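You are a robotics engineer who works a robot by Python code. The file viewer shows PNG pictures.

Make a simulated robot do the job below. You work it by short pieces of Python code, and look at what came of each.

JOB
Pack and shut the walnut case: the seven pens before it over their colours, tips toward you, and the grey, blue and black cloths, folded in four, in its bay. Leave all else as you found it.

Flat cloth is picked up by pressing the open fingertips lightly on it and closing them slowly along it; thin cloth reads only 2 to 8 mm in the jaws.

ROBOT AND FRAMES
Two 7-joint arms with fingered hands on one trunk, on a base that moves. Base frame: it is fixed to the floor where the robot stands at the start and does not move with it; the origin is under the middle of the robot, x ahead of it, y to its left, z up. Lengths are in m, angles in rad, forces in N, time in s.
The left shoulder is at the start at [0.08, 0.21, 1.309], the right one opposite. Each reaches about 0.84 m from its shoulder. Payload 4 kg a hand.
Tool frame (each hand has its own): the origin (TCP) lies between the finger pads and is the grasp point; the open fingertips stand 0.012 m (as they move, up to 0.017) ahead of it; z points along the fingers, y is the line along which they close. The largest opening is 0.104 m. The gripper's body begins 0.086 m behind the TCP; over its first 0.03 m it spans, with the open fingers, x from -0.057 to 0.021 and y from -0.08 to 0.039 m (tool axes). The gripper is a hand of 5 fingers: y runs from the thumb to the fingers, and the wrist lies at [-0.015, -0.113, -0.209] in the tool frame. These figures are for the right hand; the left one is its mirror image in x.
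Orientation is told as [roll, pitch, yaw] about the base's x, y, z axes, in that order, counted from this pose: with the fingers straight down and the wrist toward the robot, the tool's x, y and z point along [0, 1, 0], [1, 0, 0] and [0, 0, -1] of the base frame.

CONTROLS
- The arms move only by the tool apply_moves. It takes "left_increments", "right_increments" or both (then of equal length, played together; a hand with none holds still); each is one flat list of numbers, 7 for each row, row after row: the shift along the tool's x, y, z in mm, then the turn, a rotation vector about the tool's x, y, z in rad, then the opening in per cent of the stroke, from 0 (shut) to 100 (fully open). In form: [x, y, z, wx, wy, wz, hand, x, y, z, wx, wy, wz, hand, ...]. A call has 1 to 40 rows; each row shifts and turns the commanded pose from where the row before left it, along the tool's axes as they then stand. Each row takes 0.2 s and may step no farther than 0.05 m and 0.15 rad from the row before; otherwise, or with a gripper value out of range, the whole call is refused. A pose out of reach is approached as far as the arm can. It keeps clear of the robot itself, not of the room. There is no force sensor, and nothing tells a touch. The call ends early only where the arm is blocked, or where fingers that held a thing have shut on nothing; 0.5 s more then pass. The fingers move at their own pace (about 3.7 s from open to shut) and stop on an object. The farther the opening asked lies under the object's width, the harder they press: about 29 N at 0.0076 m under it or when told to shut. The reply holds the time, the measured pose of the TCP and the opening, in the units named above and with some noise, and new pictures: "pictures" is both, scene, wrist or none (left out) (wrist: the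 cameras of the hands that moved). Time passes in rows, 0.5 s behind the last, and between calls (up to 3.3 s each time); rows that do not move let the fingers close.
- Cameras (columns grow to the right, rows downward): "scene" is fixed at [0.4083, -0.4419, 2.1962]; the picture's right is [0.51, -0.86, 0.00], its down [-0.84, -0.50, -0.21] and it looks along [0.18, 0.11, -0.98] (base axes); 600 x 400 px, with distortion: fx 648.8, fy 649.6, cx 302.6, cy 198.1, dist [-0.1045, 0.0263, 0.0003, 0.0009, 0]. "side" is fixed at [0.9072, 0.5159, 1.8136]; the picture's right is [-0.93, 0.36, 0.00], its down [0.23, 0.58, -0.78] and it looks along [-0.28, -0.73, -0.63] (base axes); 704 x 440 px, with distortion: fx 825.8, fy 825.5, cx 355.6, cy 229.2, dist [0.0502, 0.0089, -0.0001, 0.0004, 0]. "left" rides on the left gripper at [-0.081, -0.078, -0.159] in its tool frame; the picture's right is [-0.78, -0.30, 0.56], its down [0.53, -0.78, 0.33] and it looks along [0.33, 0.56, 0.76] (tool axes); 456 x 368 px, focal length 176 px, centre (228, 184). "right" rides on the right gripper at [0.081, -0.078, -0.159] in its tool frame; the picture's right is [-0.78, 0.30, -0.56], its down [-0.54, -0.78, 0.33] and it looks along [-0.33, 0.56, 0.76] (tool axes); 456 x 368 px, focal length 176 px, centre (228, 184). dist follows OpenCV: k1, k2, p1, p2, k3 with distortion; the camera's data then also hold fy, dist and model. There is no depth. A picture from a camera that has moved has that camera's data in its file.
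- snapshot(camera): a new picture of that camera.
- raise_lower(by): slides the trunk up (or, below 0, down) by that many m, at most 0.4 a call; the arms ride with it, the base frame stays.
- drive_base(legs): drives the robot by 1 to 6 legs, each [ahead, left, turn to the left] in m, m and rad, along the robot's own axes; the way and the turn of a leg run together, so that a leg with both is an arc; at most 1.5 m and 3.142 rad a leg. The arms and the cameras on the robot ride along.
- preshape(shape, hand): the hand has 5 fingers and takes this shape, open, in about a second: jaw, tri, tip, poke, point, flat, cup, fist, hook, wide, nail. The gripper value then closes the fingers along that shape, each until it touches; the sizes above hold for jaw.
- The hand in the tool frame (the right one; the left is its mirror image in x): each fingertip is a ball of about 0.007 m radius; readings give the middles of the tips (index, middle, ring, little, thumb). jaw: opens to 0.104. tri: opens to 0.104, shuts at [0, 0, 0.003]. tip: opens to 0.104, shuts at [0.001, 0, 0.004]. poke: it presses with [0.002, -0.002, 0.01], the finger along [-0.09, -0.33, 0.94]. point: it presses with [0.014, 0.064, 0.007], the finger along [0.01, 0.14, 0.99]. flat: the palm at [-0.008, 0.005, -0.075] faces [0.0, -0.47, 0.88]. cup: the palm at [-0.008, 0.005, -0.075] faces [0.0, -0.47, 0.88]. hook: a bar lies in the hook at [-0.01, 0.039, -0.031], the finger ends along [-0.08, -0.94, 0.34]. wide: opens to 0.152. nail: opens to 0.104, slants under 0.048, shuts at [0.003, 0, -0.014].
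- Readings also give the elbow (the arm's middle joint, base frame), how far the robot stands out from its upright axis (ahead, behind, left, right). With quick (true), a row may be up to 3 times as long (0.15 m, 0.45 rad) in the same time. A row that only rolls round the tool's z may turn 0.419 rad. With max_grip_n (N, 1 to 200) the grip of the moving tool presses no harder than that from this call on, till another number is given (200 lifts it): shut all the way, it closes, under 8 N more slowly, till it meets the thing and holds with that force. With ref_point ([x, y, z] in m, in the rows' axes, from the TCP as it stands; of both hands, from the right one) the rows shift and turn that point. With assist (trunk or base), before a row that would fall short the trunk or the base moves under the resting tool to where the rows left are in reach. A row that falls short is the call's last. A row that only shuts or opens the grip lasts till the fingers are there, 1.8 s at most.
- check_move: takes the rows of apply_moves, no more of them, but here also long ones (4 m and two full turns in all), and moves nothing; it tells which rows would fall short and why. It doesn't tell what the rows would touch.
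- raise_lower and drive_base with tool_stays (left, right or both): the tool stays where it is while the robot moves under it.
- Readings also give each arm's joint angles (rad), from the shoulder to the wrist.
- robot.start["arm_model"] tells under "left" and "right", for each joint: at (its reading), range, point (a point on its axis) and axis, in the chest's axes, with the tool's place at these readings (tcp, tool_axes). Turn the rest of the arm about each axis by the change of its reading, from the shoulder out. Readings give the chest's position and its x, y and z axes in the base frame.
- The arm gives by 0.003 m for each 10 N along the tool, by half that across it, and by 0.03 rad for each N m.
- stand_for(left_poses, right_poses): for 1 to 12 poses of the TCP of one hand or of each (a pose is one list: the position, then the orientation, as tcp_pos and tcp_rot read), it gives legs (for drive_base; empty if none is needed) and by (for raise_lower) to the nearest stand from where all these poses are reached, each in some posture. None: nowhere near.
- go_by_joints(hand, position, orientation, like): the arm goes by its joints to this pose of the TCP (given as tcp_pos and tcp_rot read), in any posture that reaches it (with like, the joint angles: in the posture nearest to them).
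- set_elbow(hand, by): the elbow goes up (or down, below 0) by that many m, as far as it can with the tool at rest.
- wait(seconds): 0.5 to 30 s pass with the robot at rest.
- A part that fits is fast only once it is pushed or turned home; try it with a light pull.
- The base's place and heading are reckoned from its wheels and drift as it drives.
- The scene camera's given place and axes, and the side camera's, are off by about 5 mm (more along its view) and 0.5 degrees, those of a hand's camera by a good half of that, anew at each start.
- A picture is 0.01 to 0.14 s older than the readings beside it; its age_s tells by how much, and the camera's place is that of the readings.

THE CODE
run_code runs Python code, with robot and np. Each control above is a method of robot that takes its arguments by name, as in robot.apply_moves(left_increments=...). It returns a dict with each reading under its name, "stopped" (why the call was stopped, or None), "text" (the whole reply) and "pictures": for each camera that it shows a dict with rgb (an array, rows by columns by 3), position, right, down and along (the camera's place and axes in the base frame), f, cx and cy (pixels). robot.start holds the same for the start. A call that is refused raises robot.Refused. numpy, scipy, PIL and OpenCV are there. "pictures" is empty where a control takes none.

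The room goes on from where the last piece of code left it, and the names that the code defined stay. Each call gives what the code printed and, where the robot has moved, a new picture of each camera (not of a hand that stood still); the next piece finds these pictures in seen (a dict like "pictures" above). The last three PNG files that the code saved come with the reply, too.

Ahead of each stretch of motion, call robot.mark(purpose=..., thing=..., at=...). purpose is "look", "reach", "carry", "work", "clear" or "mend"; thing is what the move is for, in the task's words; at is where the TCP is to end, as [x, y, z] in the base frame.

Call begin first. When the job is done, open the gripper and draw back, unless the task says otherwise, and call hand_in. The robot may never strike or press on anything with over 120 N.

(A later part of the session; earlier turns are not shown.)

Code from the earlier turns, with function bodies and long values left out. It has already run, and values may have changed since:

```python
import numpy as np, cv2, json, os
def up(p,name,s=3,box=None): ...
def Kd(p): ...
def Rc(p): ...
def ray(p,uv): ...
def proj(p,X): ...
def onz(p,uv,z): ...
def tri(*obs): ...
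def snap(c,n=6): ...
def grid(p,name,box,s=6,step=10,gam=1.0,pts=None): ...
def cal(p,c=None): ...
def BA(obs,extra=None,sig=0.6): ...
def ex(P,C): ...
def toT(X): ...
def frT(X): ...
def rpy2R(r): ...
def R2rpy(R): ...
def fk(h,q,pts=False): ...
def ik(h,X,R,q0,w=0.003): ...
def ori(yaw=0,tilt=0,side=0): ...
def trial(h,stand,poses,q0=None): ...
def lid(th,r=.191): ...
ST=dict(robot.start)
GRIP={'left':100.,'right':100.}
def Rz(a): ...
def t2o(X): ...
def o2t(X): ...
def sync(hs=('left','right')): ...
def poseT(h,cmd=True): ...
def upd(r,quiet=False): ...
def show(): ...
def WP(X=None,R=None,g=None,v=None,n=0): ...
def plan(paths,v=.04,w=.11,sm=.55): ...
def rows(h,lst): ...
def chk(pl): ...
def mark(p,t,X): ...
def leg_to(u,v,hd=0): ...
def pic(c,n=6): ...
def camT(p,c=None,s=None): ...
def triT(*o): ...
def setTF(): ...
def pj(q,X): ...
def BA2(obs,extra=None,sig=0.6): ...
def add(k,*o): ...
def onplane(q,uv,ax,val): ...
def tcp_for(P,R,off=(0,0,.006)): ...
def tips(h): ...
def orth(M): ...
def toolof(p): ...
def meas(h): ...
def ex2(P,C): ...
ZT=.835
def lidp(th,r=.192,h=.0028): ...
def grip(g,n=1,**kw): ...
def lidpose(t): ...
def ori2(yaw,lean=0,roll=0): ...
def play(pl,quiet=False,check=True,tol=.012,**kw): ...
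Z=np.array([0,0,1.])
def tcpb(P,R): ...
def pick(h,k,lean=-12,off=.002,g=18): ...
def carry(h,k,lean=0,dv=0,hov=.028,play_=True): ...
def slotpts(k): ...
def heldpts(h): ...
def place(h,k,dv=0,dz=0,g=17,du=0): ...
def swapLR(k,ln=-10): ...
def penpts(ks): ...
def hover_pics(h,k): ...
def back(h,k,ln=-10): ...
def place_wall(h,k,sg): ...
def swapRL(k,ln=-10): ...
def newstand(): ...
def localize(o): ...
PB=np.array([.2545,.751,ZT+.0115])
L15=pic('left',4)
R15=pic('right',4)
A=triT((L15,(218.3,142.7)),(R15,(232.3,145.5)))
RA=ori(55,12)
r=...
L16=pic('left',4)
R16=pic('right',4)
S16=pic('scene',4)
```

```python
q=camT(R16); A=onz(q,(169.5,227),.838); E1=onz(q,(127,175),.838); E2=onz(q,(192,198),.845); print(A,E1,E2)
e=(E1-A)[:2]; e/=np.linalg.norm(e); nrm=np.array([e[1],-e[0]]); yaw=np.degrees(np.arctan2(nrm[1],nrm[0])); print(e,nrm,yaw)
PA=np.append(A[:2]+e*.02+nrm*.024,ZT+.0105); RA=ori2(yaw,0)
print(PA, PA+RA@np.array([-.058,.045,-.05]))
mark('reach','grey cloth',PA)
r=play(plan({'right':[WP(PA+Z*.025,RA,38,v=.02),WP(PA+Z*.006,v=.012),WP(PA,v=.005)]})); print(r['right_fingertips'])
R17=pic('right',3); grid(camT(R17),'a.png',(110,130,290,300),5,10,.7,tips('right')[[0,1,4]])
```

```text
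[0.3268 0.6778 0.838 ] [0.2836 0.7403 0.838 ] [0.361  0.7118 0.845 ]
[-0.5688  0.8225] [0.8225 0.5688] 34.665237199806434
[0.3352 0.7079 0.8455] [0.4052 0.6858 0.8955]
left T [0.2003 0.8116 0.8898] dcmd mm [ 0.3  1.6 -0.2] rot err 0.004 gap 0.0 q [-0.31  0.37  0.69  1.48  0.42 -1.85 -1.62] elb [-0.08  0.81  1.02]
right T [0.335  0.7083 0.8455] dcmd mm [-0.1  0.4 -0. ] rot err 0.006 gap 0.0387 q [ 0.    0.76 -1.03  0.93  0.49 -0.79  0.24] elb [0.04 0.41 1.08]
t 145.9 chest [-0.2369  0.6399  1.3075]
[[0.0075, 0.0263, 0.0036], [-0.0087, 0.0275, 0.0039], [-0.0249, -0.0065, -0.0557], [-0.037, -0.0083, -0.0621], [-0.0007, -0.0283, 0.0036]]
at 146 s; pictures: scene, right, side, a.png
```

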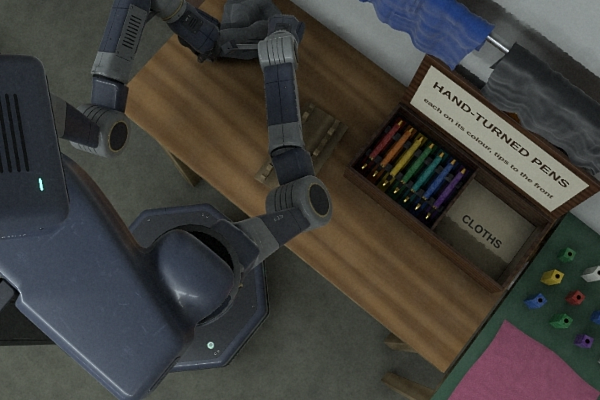

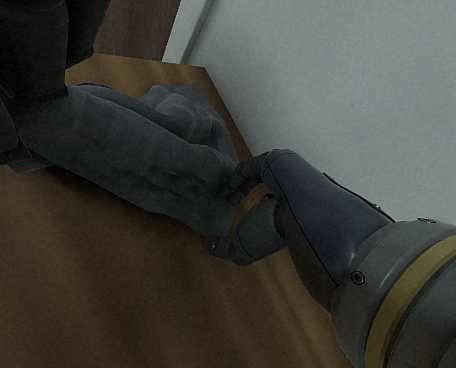

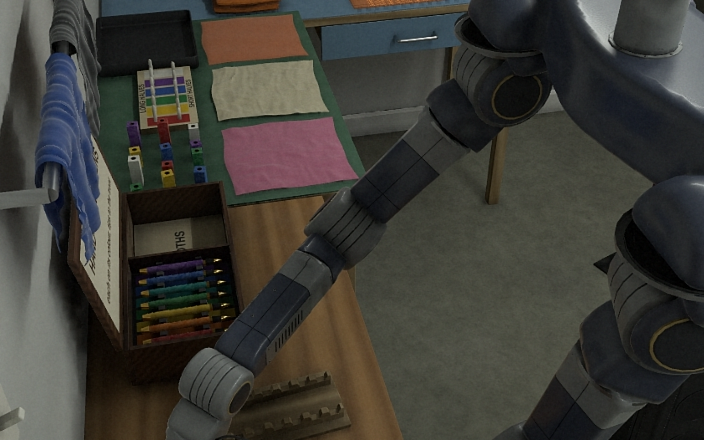

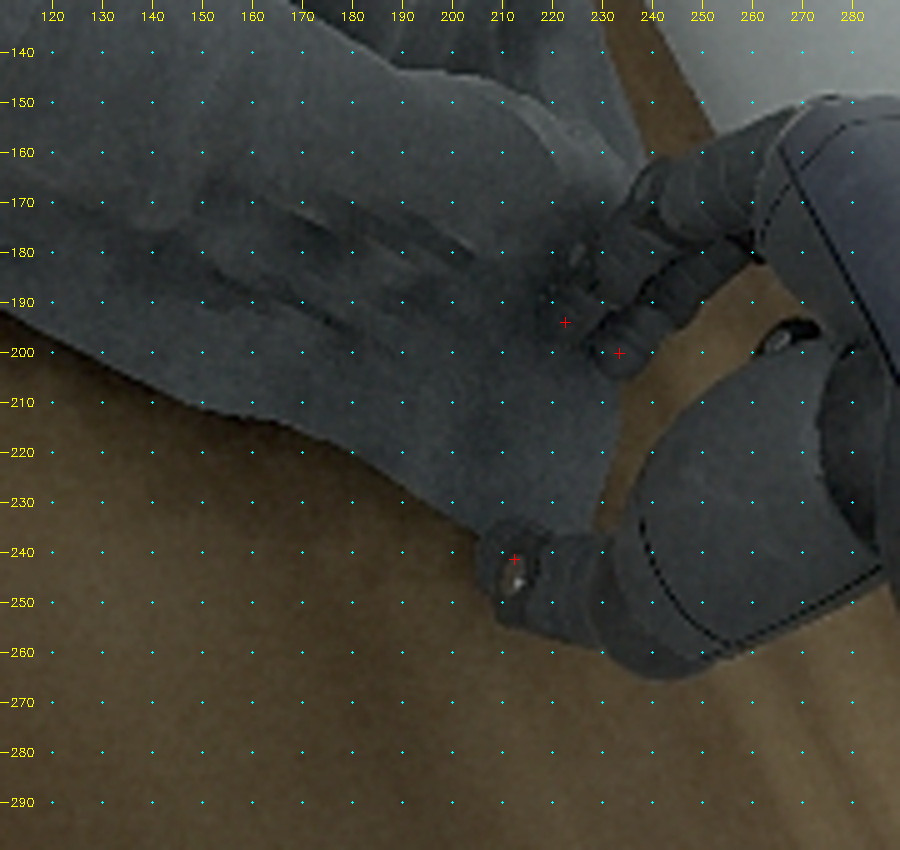

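```python
X,R=poseT('right')
r=play({'right':[(X-Z*.0012,R,38),(X-Z*.0012,R,0)]},max_grip_n=20); print(r['right_fingertips'])
R17=pic('right',3); grid(camT(R17),'a.png',(110,130,290,300),5,10,.6,tips('right')[[0,1,4]])
```

```text
left T [0.2002 0.8115 0.8898] dcmd mm [ 0.2  1.5 -0.2] rot err 0.004 gap 0.0 q [-0.31  0.37  0.69  1.48  0.42 -1.85 -1.62] elb [-0.08  0.81  1.02]
right T [0.3353 0.7079 0.8447] dcmd mm [ 0.1 -0.1  0.4] rot err 0.006 gap 0.0 q [ 0.    0.76 -1.03  0.93  0.49 -0.79  0.24] elb [0.04 0.41 1.08]
t 147.8 chest [-0.2369  0.64    1.3075]
[[0.0093, 0.0043, 0.0042], [-0.0096, 0.0049, 0.004], [-0.0249, -0.0065, -0.0557], [-0.037, -0.0083, -0.0621], [0.0004, -0.0065, 0.0035]]
at 148 s; pictures: scene, right, side, a.png
```

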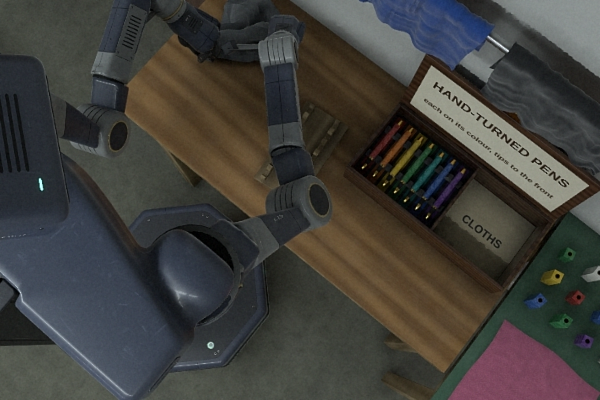

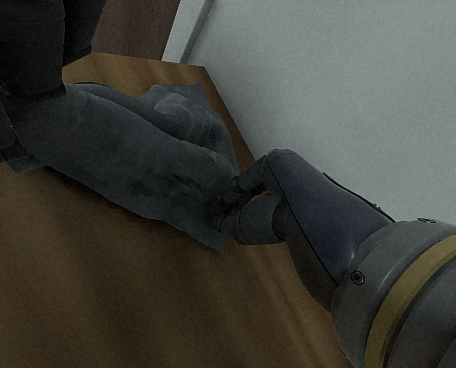

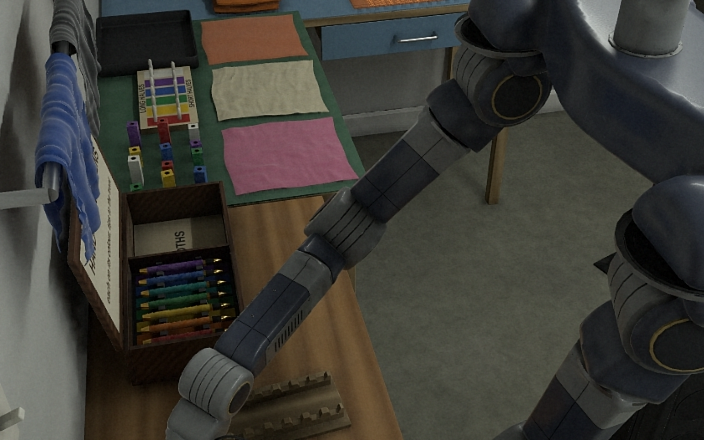

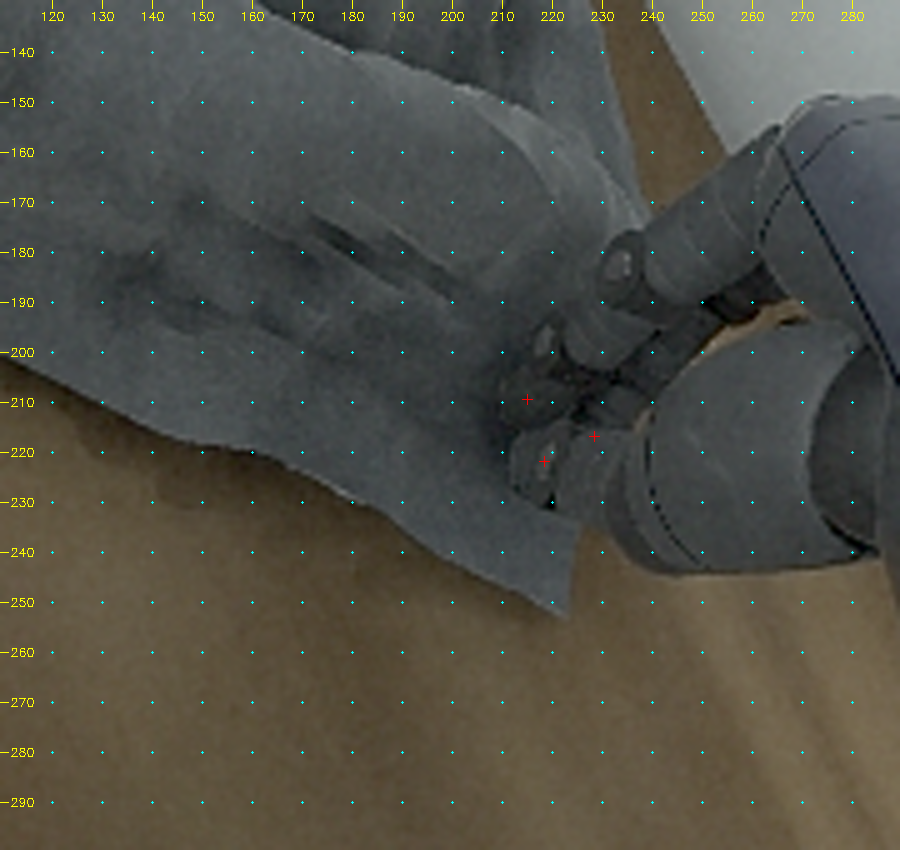

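```python
q=camT(R17); A=onz(q,(223,253),.837); E1=onz(q,(185,231),.837); print(A,E1)
e=(E1-A)[:2]; e/=np.linalg.norm(e); nrm=np.array([e[1],-e[0]]); print(e,np.degrees(np.arctan2(nrm[1],nrm[0])))
RA=poseT('right')[1]; nrm=RA[:2,1]; e=RA[:2,0]
PA=np.append(A[:2]+e*.023+nrm*.036,.8412); print(PA)
mark('mend','grey cloth',PA)
X,R=poseT('right')
play({'right':[(X+Z*.006,R,0),(X+Z*.012,R,44),((X+PA)/2+Z*.013,R,44),(PA+Z*.014,R,44),(PA+Z*.014,R,44),(PA+Z*.013,R,44),(PA+Z*.010,R,44),(PA+Z*.006,R,44),(PA+Z*.003,R,44),(PA,R,44)]})
print(ST['right_fingertips'])
R18=pic('right',3); grid(camT(R18),'a.png',(110,130,290,300),5,10,.6,tips('right')[[0,1,4]])
```

```text
[0.3193 0.6735 0.837 ] [0.2938 0.7144 0.837 ]
[-0.5301  0.8479] 32.01207531641873
[0.3358 0.7129 0.8412]
left T [0.1999 0.8116 0.8898] dcmd mm [-0.1  1.6 -0.2] rot err 0.004 gap 0.0 q [-0.31  0.37  0.69  1.48  0.42 -1.85 -1.62] elb [-0.08  0.81  1.02]
right T [0.3365 0.7137 0.8432] dcmd mm [0.7 0.7 2. ] rot err 0.005 gap 0.0439 q [-0.03  0.77 -1.02  0.9   0.49 -0.78  0.24] elb [0.04 0.42 1.09]
t 150.3 chest [-0.2376  0.64    1.3075]
[[0.0091, 0.0296, 0.004], [-0.0089, 0.0297, 0.0033], [-0.0249, -0.0065, -0.0557], [-0.0361, -0.0078, -0.0625], [-0.0002, -0.031, 0.003]]
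at 150 s; pictures: scene, right, side, a.png
```

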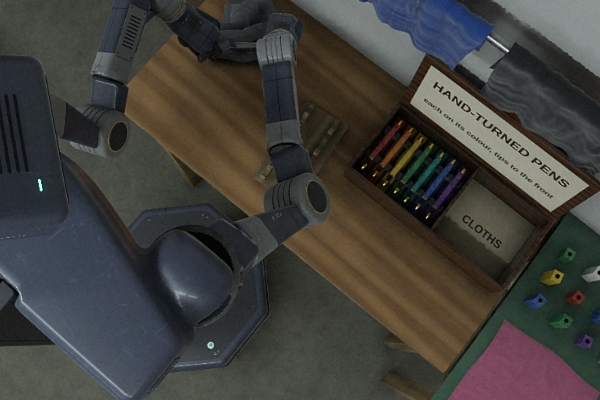

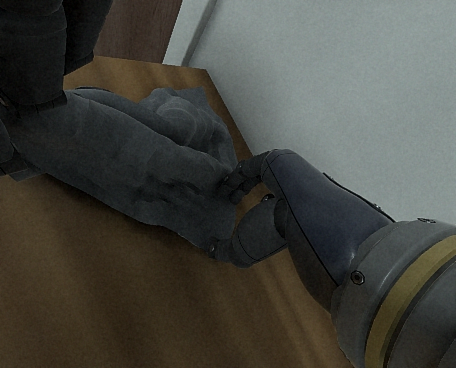

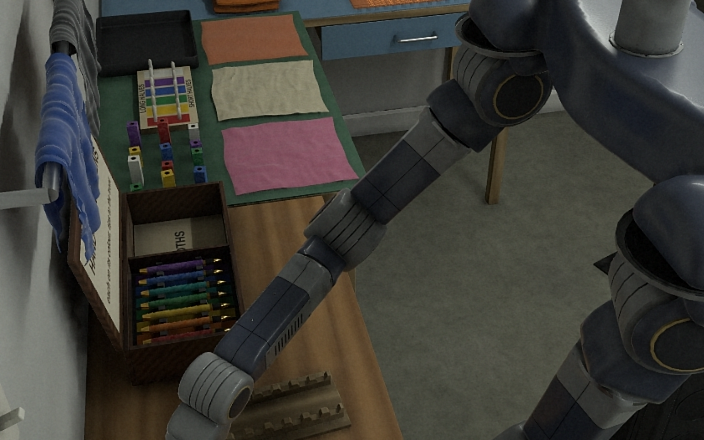

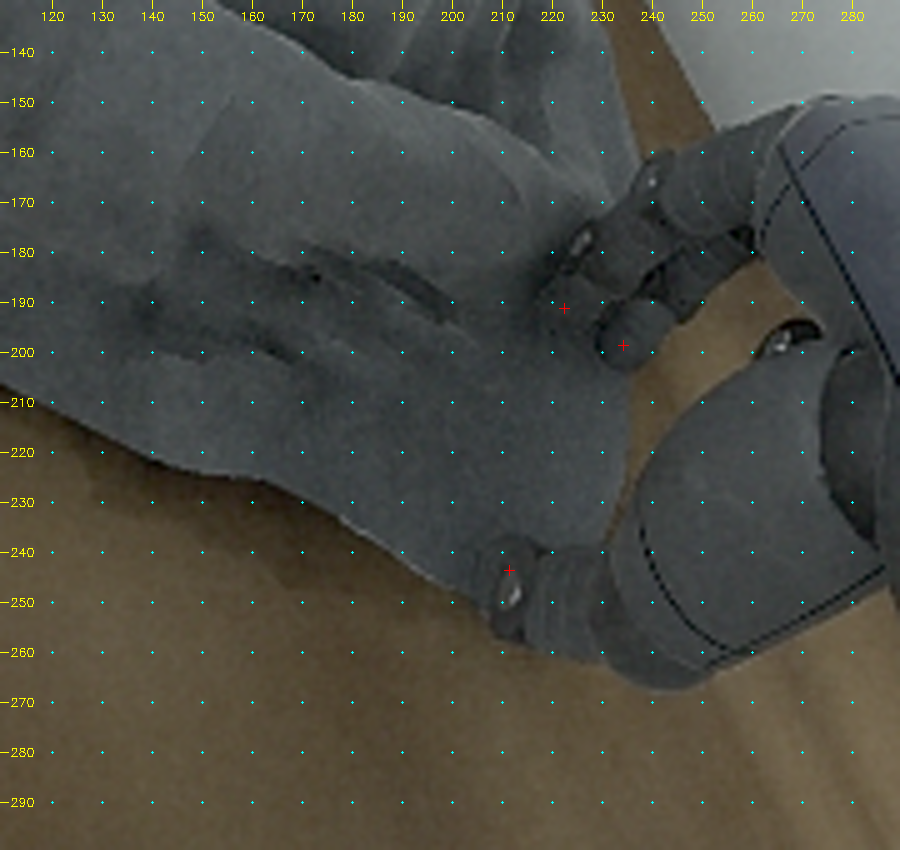

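```python
X,R=poseT('right')
r=play({'right':[(X,R,g) for g in(40,36,32,28,24,20)]},check=False); print(r['right_fingertips'])
R18=pic('right',3); grid(camT(R18),'a.png',(110,130,290,300),5,10,.6,tips('right')[[0,1,4]])
```

```text
left T [0.2002 0.8115 0.8899] dcmd mm [ 0.2  1.5 -0.1] rot err 0.004 gap 0.0 q [-0.31  0.37  0.69  1.48  0.42 -1.85 -1.62] elb [-0.08  0.81  1.02]
right T [0.3365 0.7131 0.8422] dcmd mm [0.7 0.2 1. ] rot err 0.006 gap 0.0166 q [-0.03  0.77 -1.02  0.9   0.49 -0.78  0.25] elb [0.04 0.42 1.09]
t 152.4 chest [-0.2371  0.64    1.3075]
[[0.0079, 0.0119, 0.0016], [-0.009, 0.0124, 0.0015], [-0.0243, -0.0068, -0.0622], [-0.0357, -0.0068, -0.068], [0.0018, -0.0021, -0.0014]]
at 153 s; pictures: scene, right, side, a.png
```

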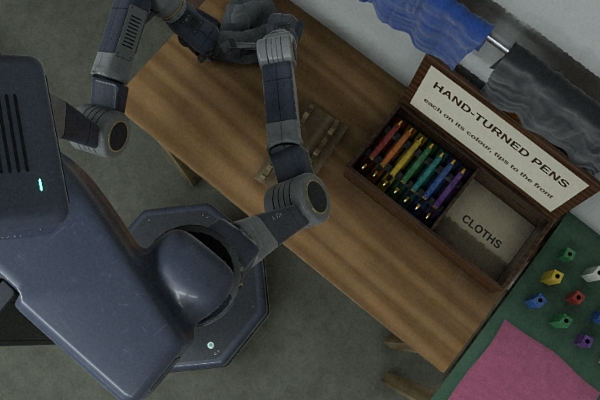

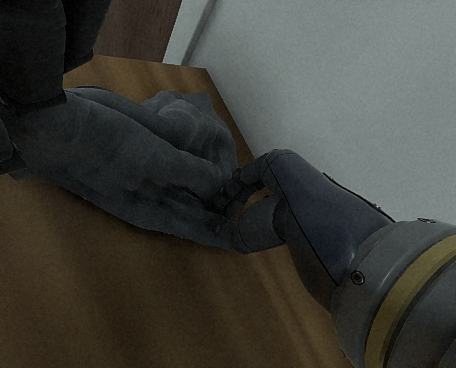

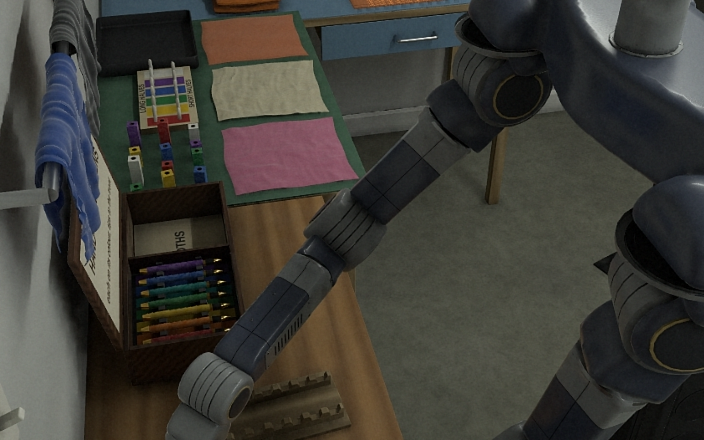

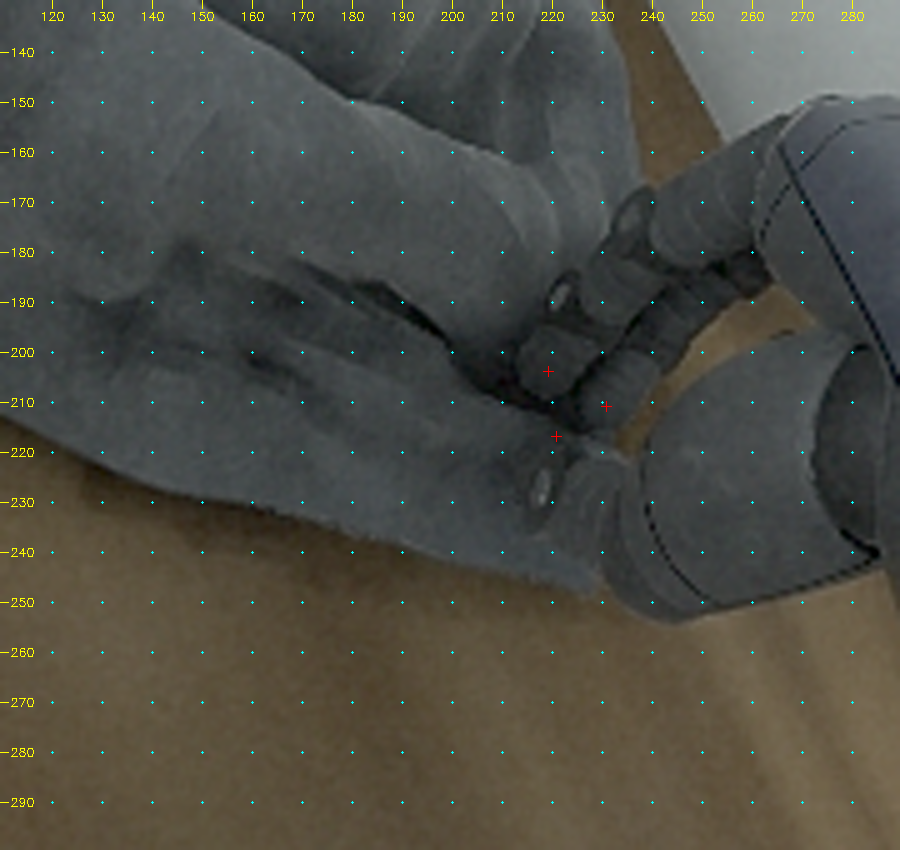

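```python
r=grip({'right':0},max_grip_n=25,quiet=True); print(r['right_finger_gap'],r['right_fingertips'])
X,R=poseT('right')
mark('work','grey cloth',[.3,.68,.89])
r=play(plan({'right':[WP(X+Z*.012,v=.008),WP(X+[-.008,-.005,.045],v=.018)]})); print(r['right_fingertips'])
R19=pic('right',3); grid(camT(R19),'a.png',(0,40,300,300),4,20,.6,tips('right')[[0,1,4]])
```

```text
0.0078 [[0.0085, 0.0095, 0.0041], [-0.01, 0.006, -0.0002], [-0.0251, -0.0061, -0.0629], [-0.0369, -0.0073, -0.0678], [0.0023, -0.0017, 0.0]]
left T [0.2003 0.8115 0.8898] dcmd mm [ 0.3  1.5 -0.2] rot err 0.004 gap 0.0 q [-0.31  0.37  0.69  1.48  0.42 -1.85 -1.62] elb [-0.08  0.81  1.02]
right T [0.3284 0.7085 0.8867] dcmd mm [0.6 0.6 0.5] rot err 0.006 gap 0.0021 q [ 0.04  0.77 -1.01  1.08  0.47 -0.93  0.26] elb [0.04 0.41 1.09]
t 156.1 chest [-0.2369  0.64    1.3075]
[[0.0099, 0.0124, 0.0033], [-0.0102, 0.0027, 0.0013], [-0.0248, -0.0051, -0.0666], [-0.0371, -0.0049, -0.0696], [0.002, 0.0012, 0.0005]]
at 157 s; pictures: scene, right, side, a.png
```

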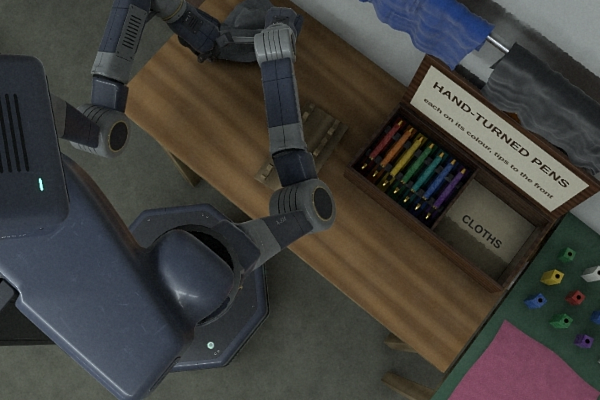

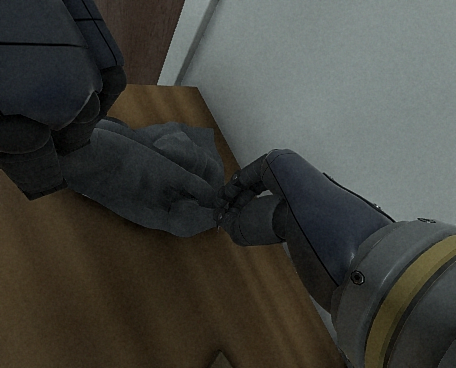

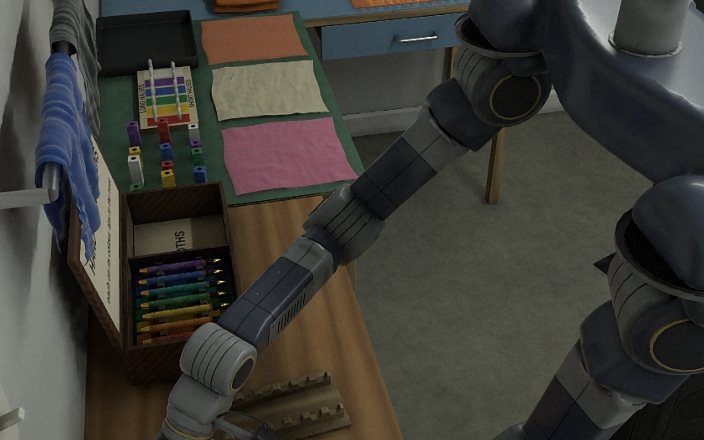

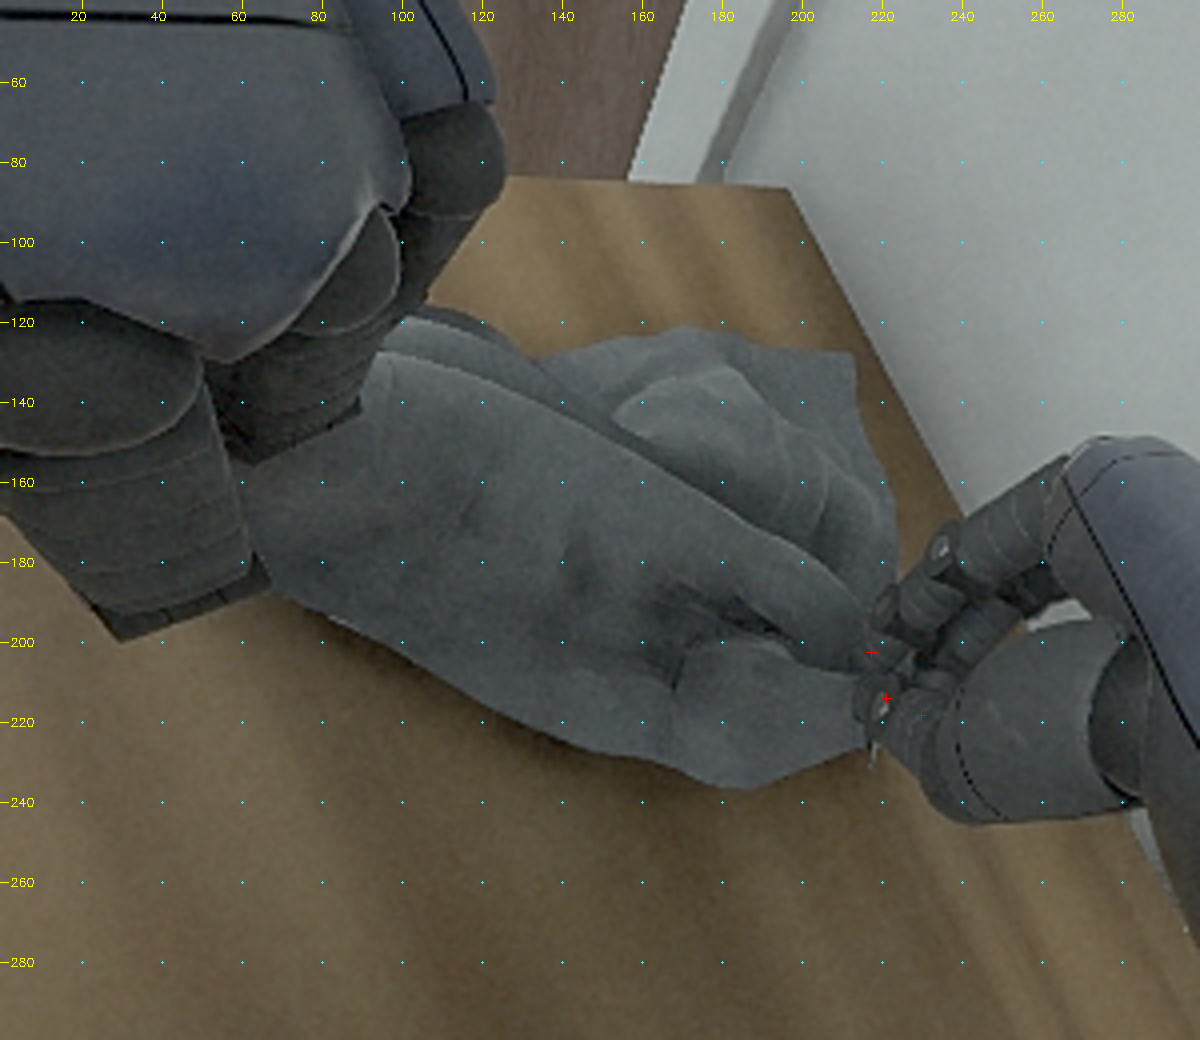

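```python
mark('work','grey cloth',[.29,.665,1.07])
pl=plan({'left':[WP([.235,.83,.95],ori(-80,6)),WP([.29,.843,1.07],ori(-80,20))],'right':[WP([.315,.68,.95],ori(25,6)),WP([.29,.665,1.07],ori(10,20))]},v=.03)
r=play(pl)
L20=pic('left',4); R20=pic('right',4); S20=pic('scene',4)
up(L20,'a.png',2.5); up(R20,'b.png',2.5)
```

```text
left T [0.2912 0.8441 1.0701] dcmd mm [1.2 1.1 0.1] rot err 0.006 gap 0.0 q [-0.07  0.72  0.48  1.6   0.49 -2.02 -1.59] elb [0.02 0.83 1.07]
right T [0.2901 0.6659 1.0714] dcmd mm [0.1 0.9 1.4] rot err 0.005 gap 0.0 q [ 0.13  0.7  -1.03  1.78 -0.13 -1.46  0.79] elb [0.02 0.39 1.07]
t 158.9 chest [-0.2368  0.6398  1.3082]
at 161 s; pictures: scene, right, left, side, a.png, b.png
```

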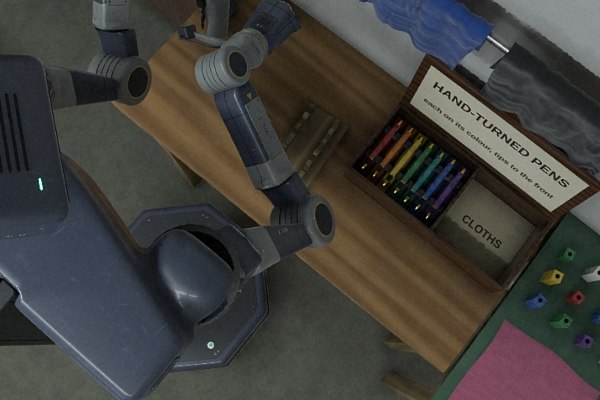

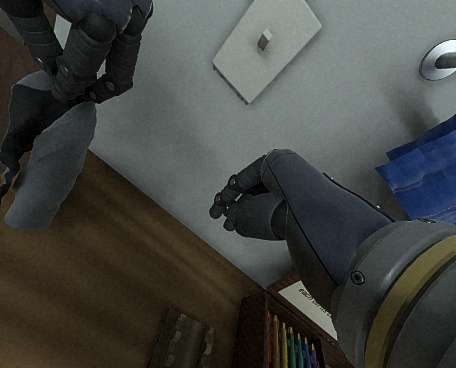

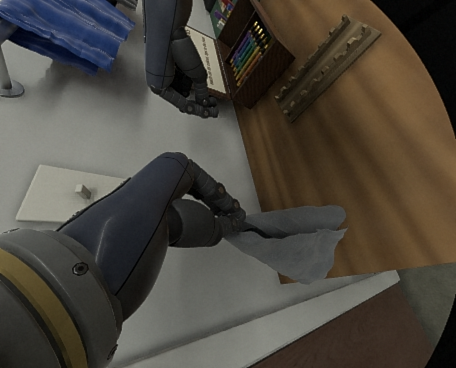

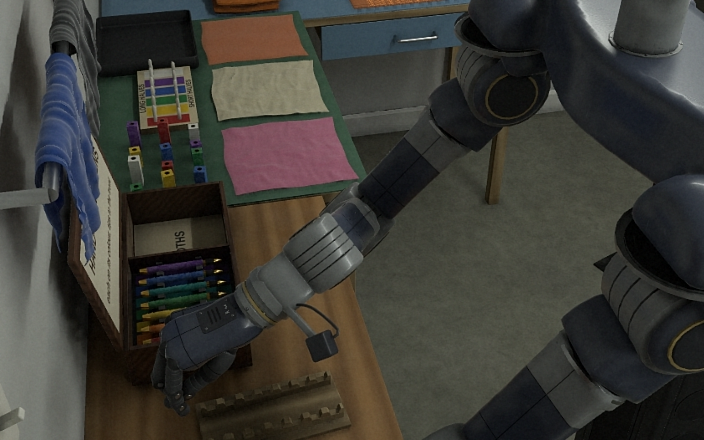

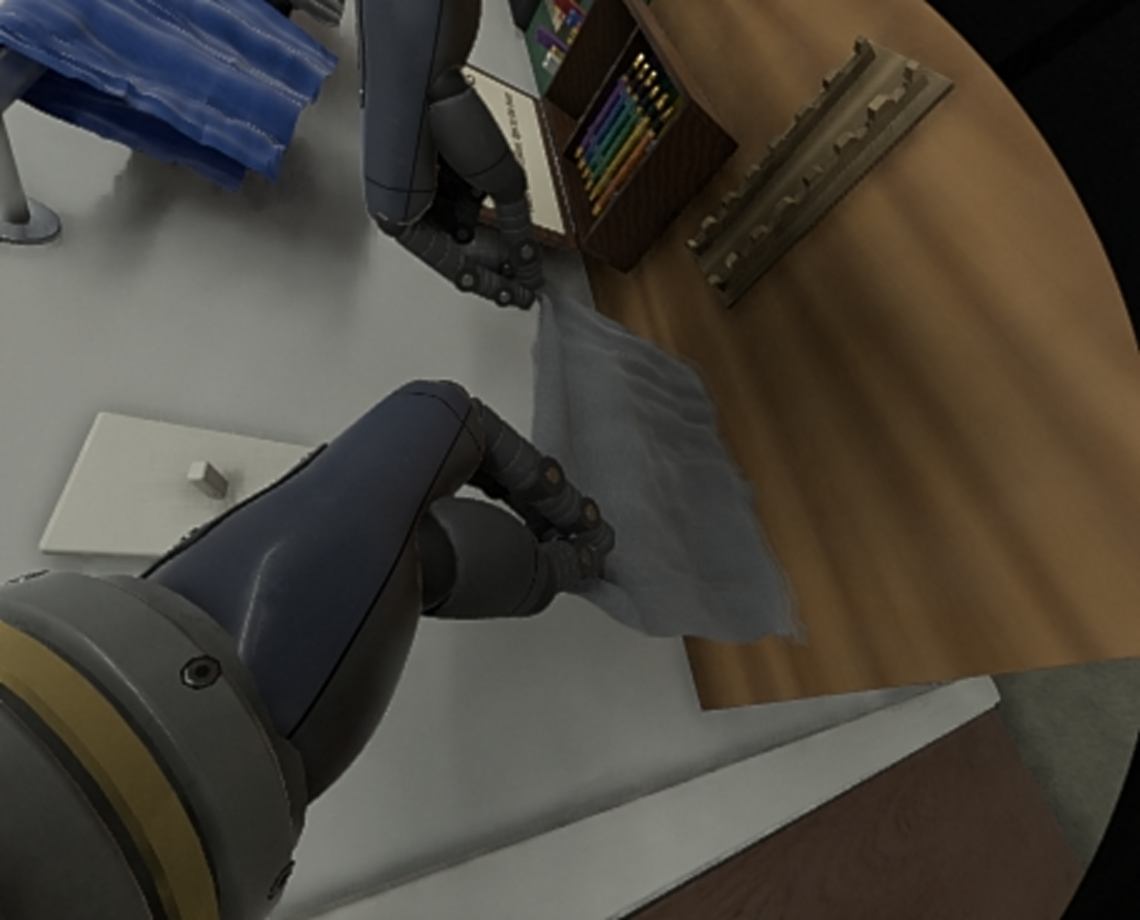

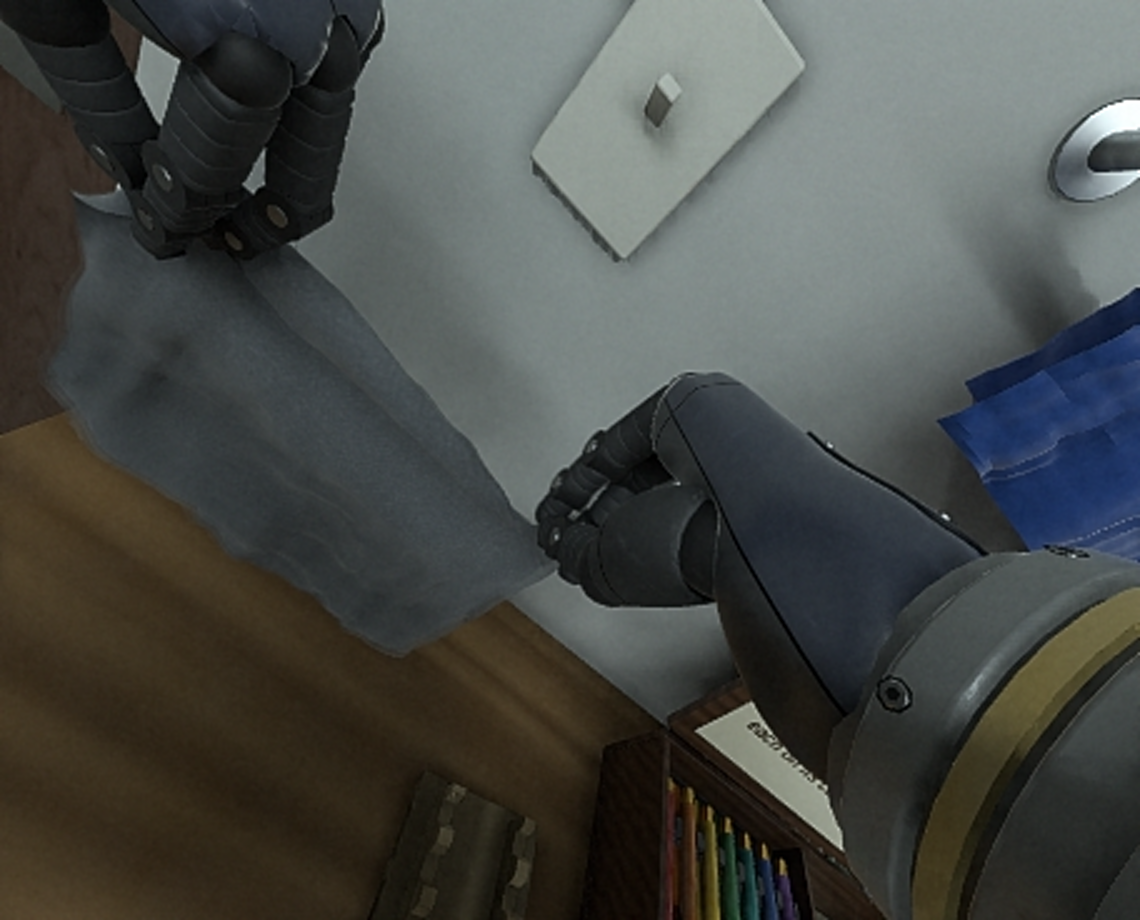

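```python
L21=pic('left',5); R21=pic('right',5); S21=pic('scene',4); D21=pic('side',3)
grid(camT(L21),'a.png',(190,150,400,320),6,10,.6)
grid(camT(R21),'b.png',(0,40,160,260),6,10,.6)
grid(camT(S21),'c.png',(130,0,320,120),6,10,.6)
```

```text
at 167 s; pictures: a.png, b.png, c.png
```

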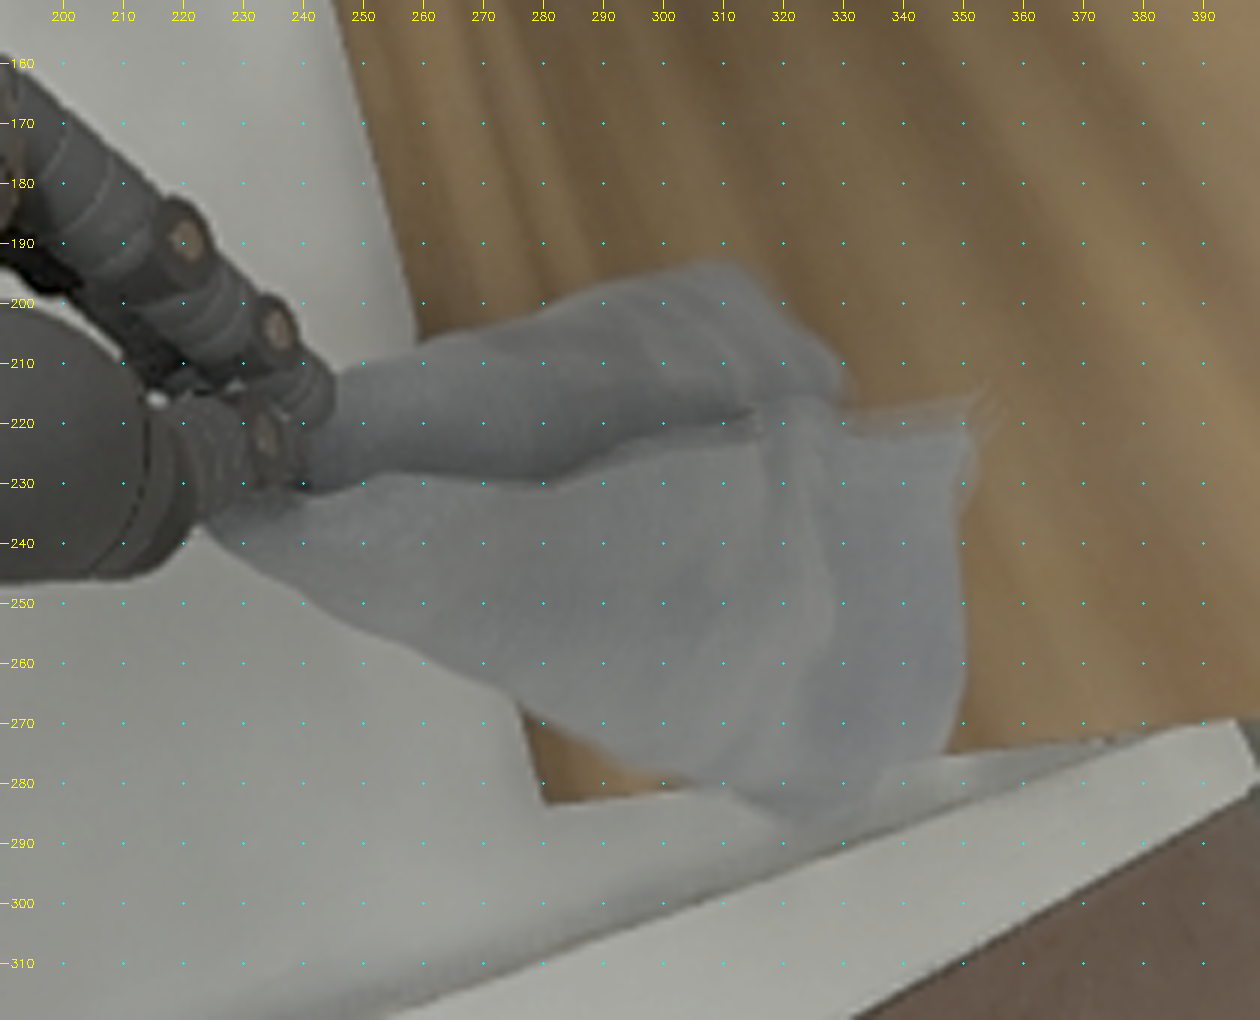

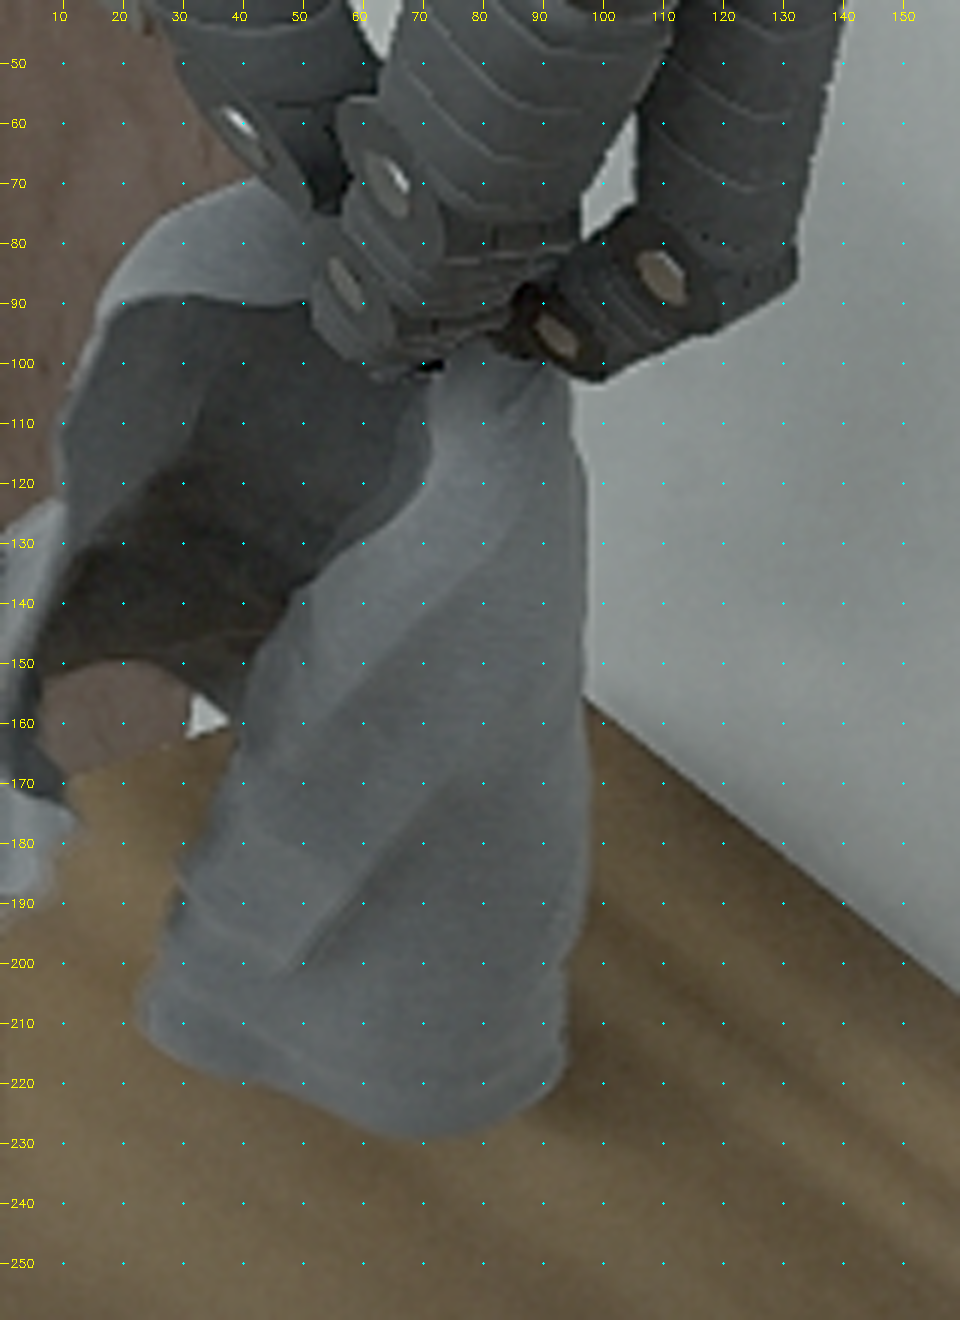

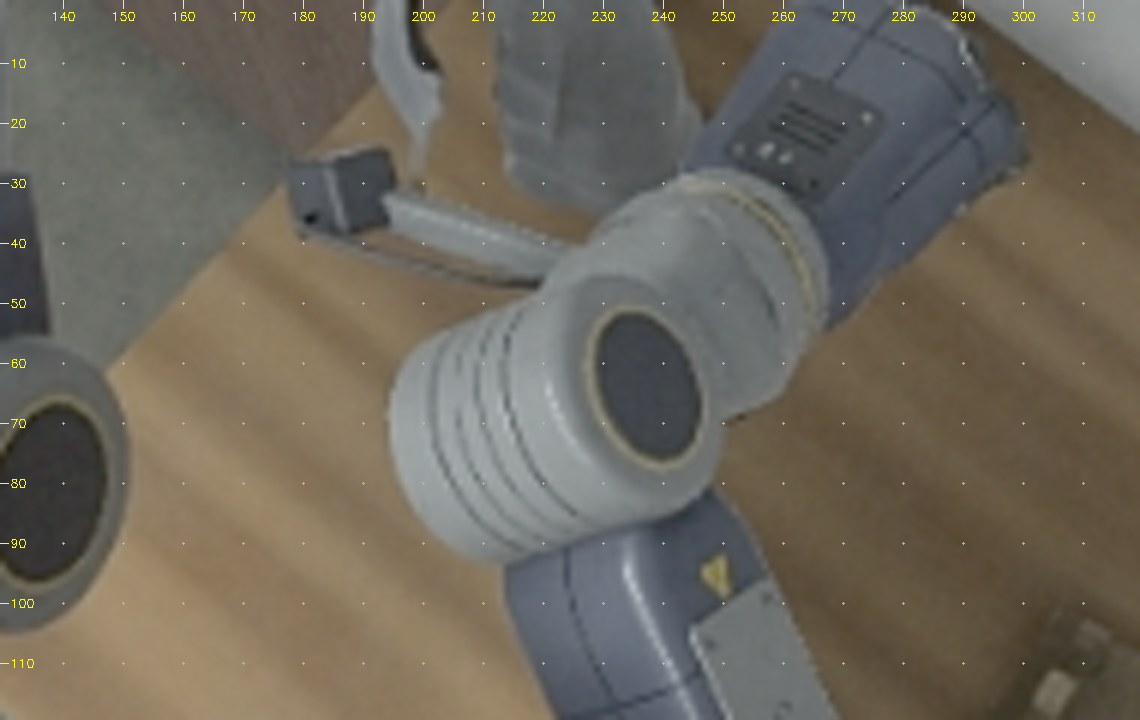

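```python
mark('mend','grey cloth',[.22,.8,.9])
r=upd(robot.preshape(shape='jaw',hand='right'),True); GRIP['right']=100.
L22=pic('left',1); R22=pic('right',1); S22=pic('scene',1); L23=pic('left',1)
grid(camT(L22),'a.png',(190,150,400,320),6,10,.6)
grid(camT(R22),'b.png',(0,40,160,260),6,10,.6)
grid(camT(L23),'c.png',(190,150,400,320),4,10,.6)
```

```text
at 168 s; pictures: scene, right, side, a.png, b.png, c.png
```

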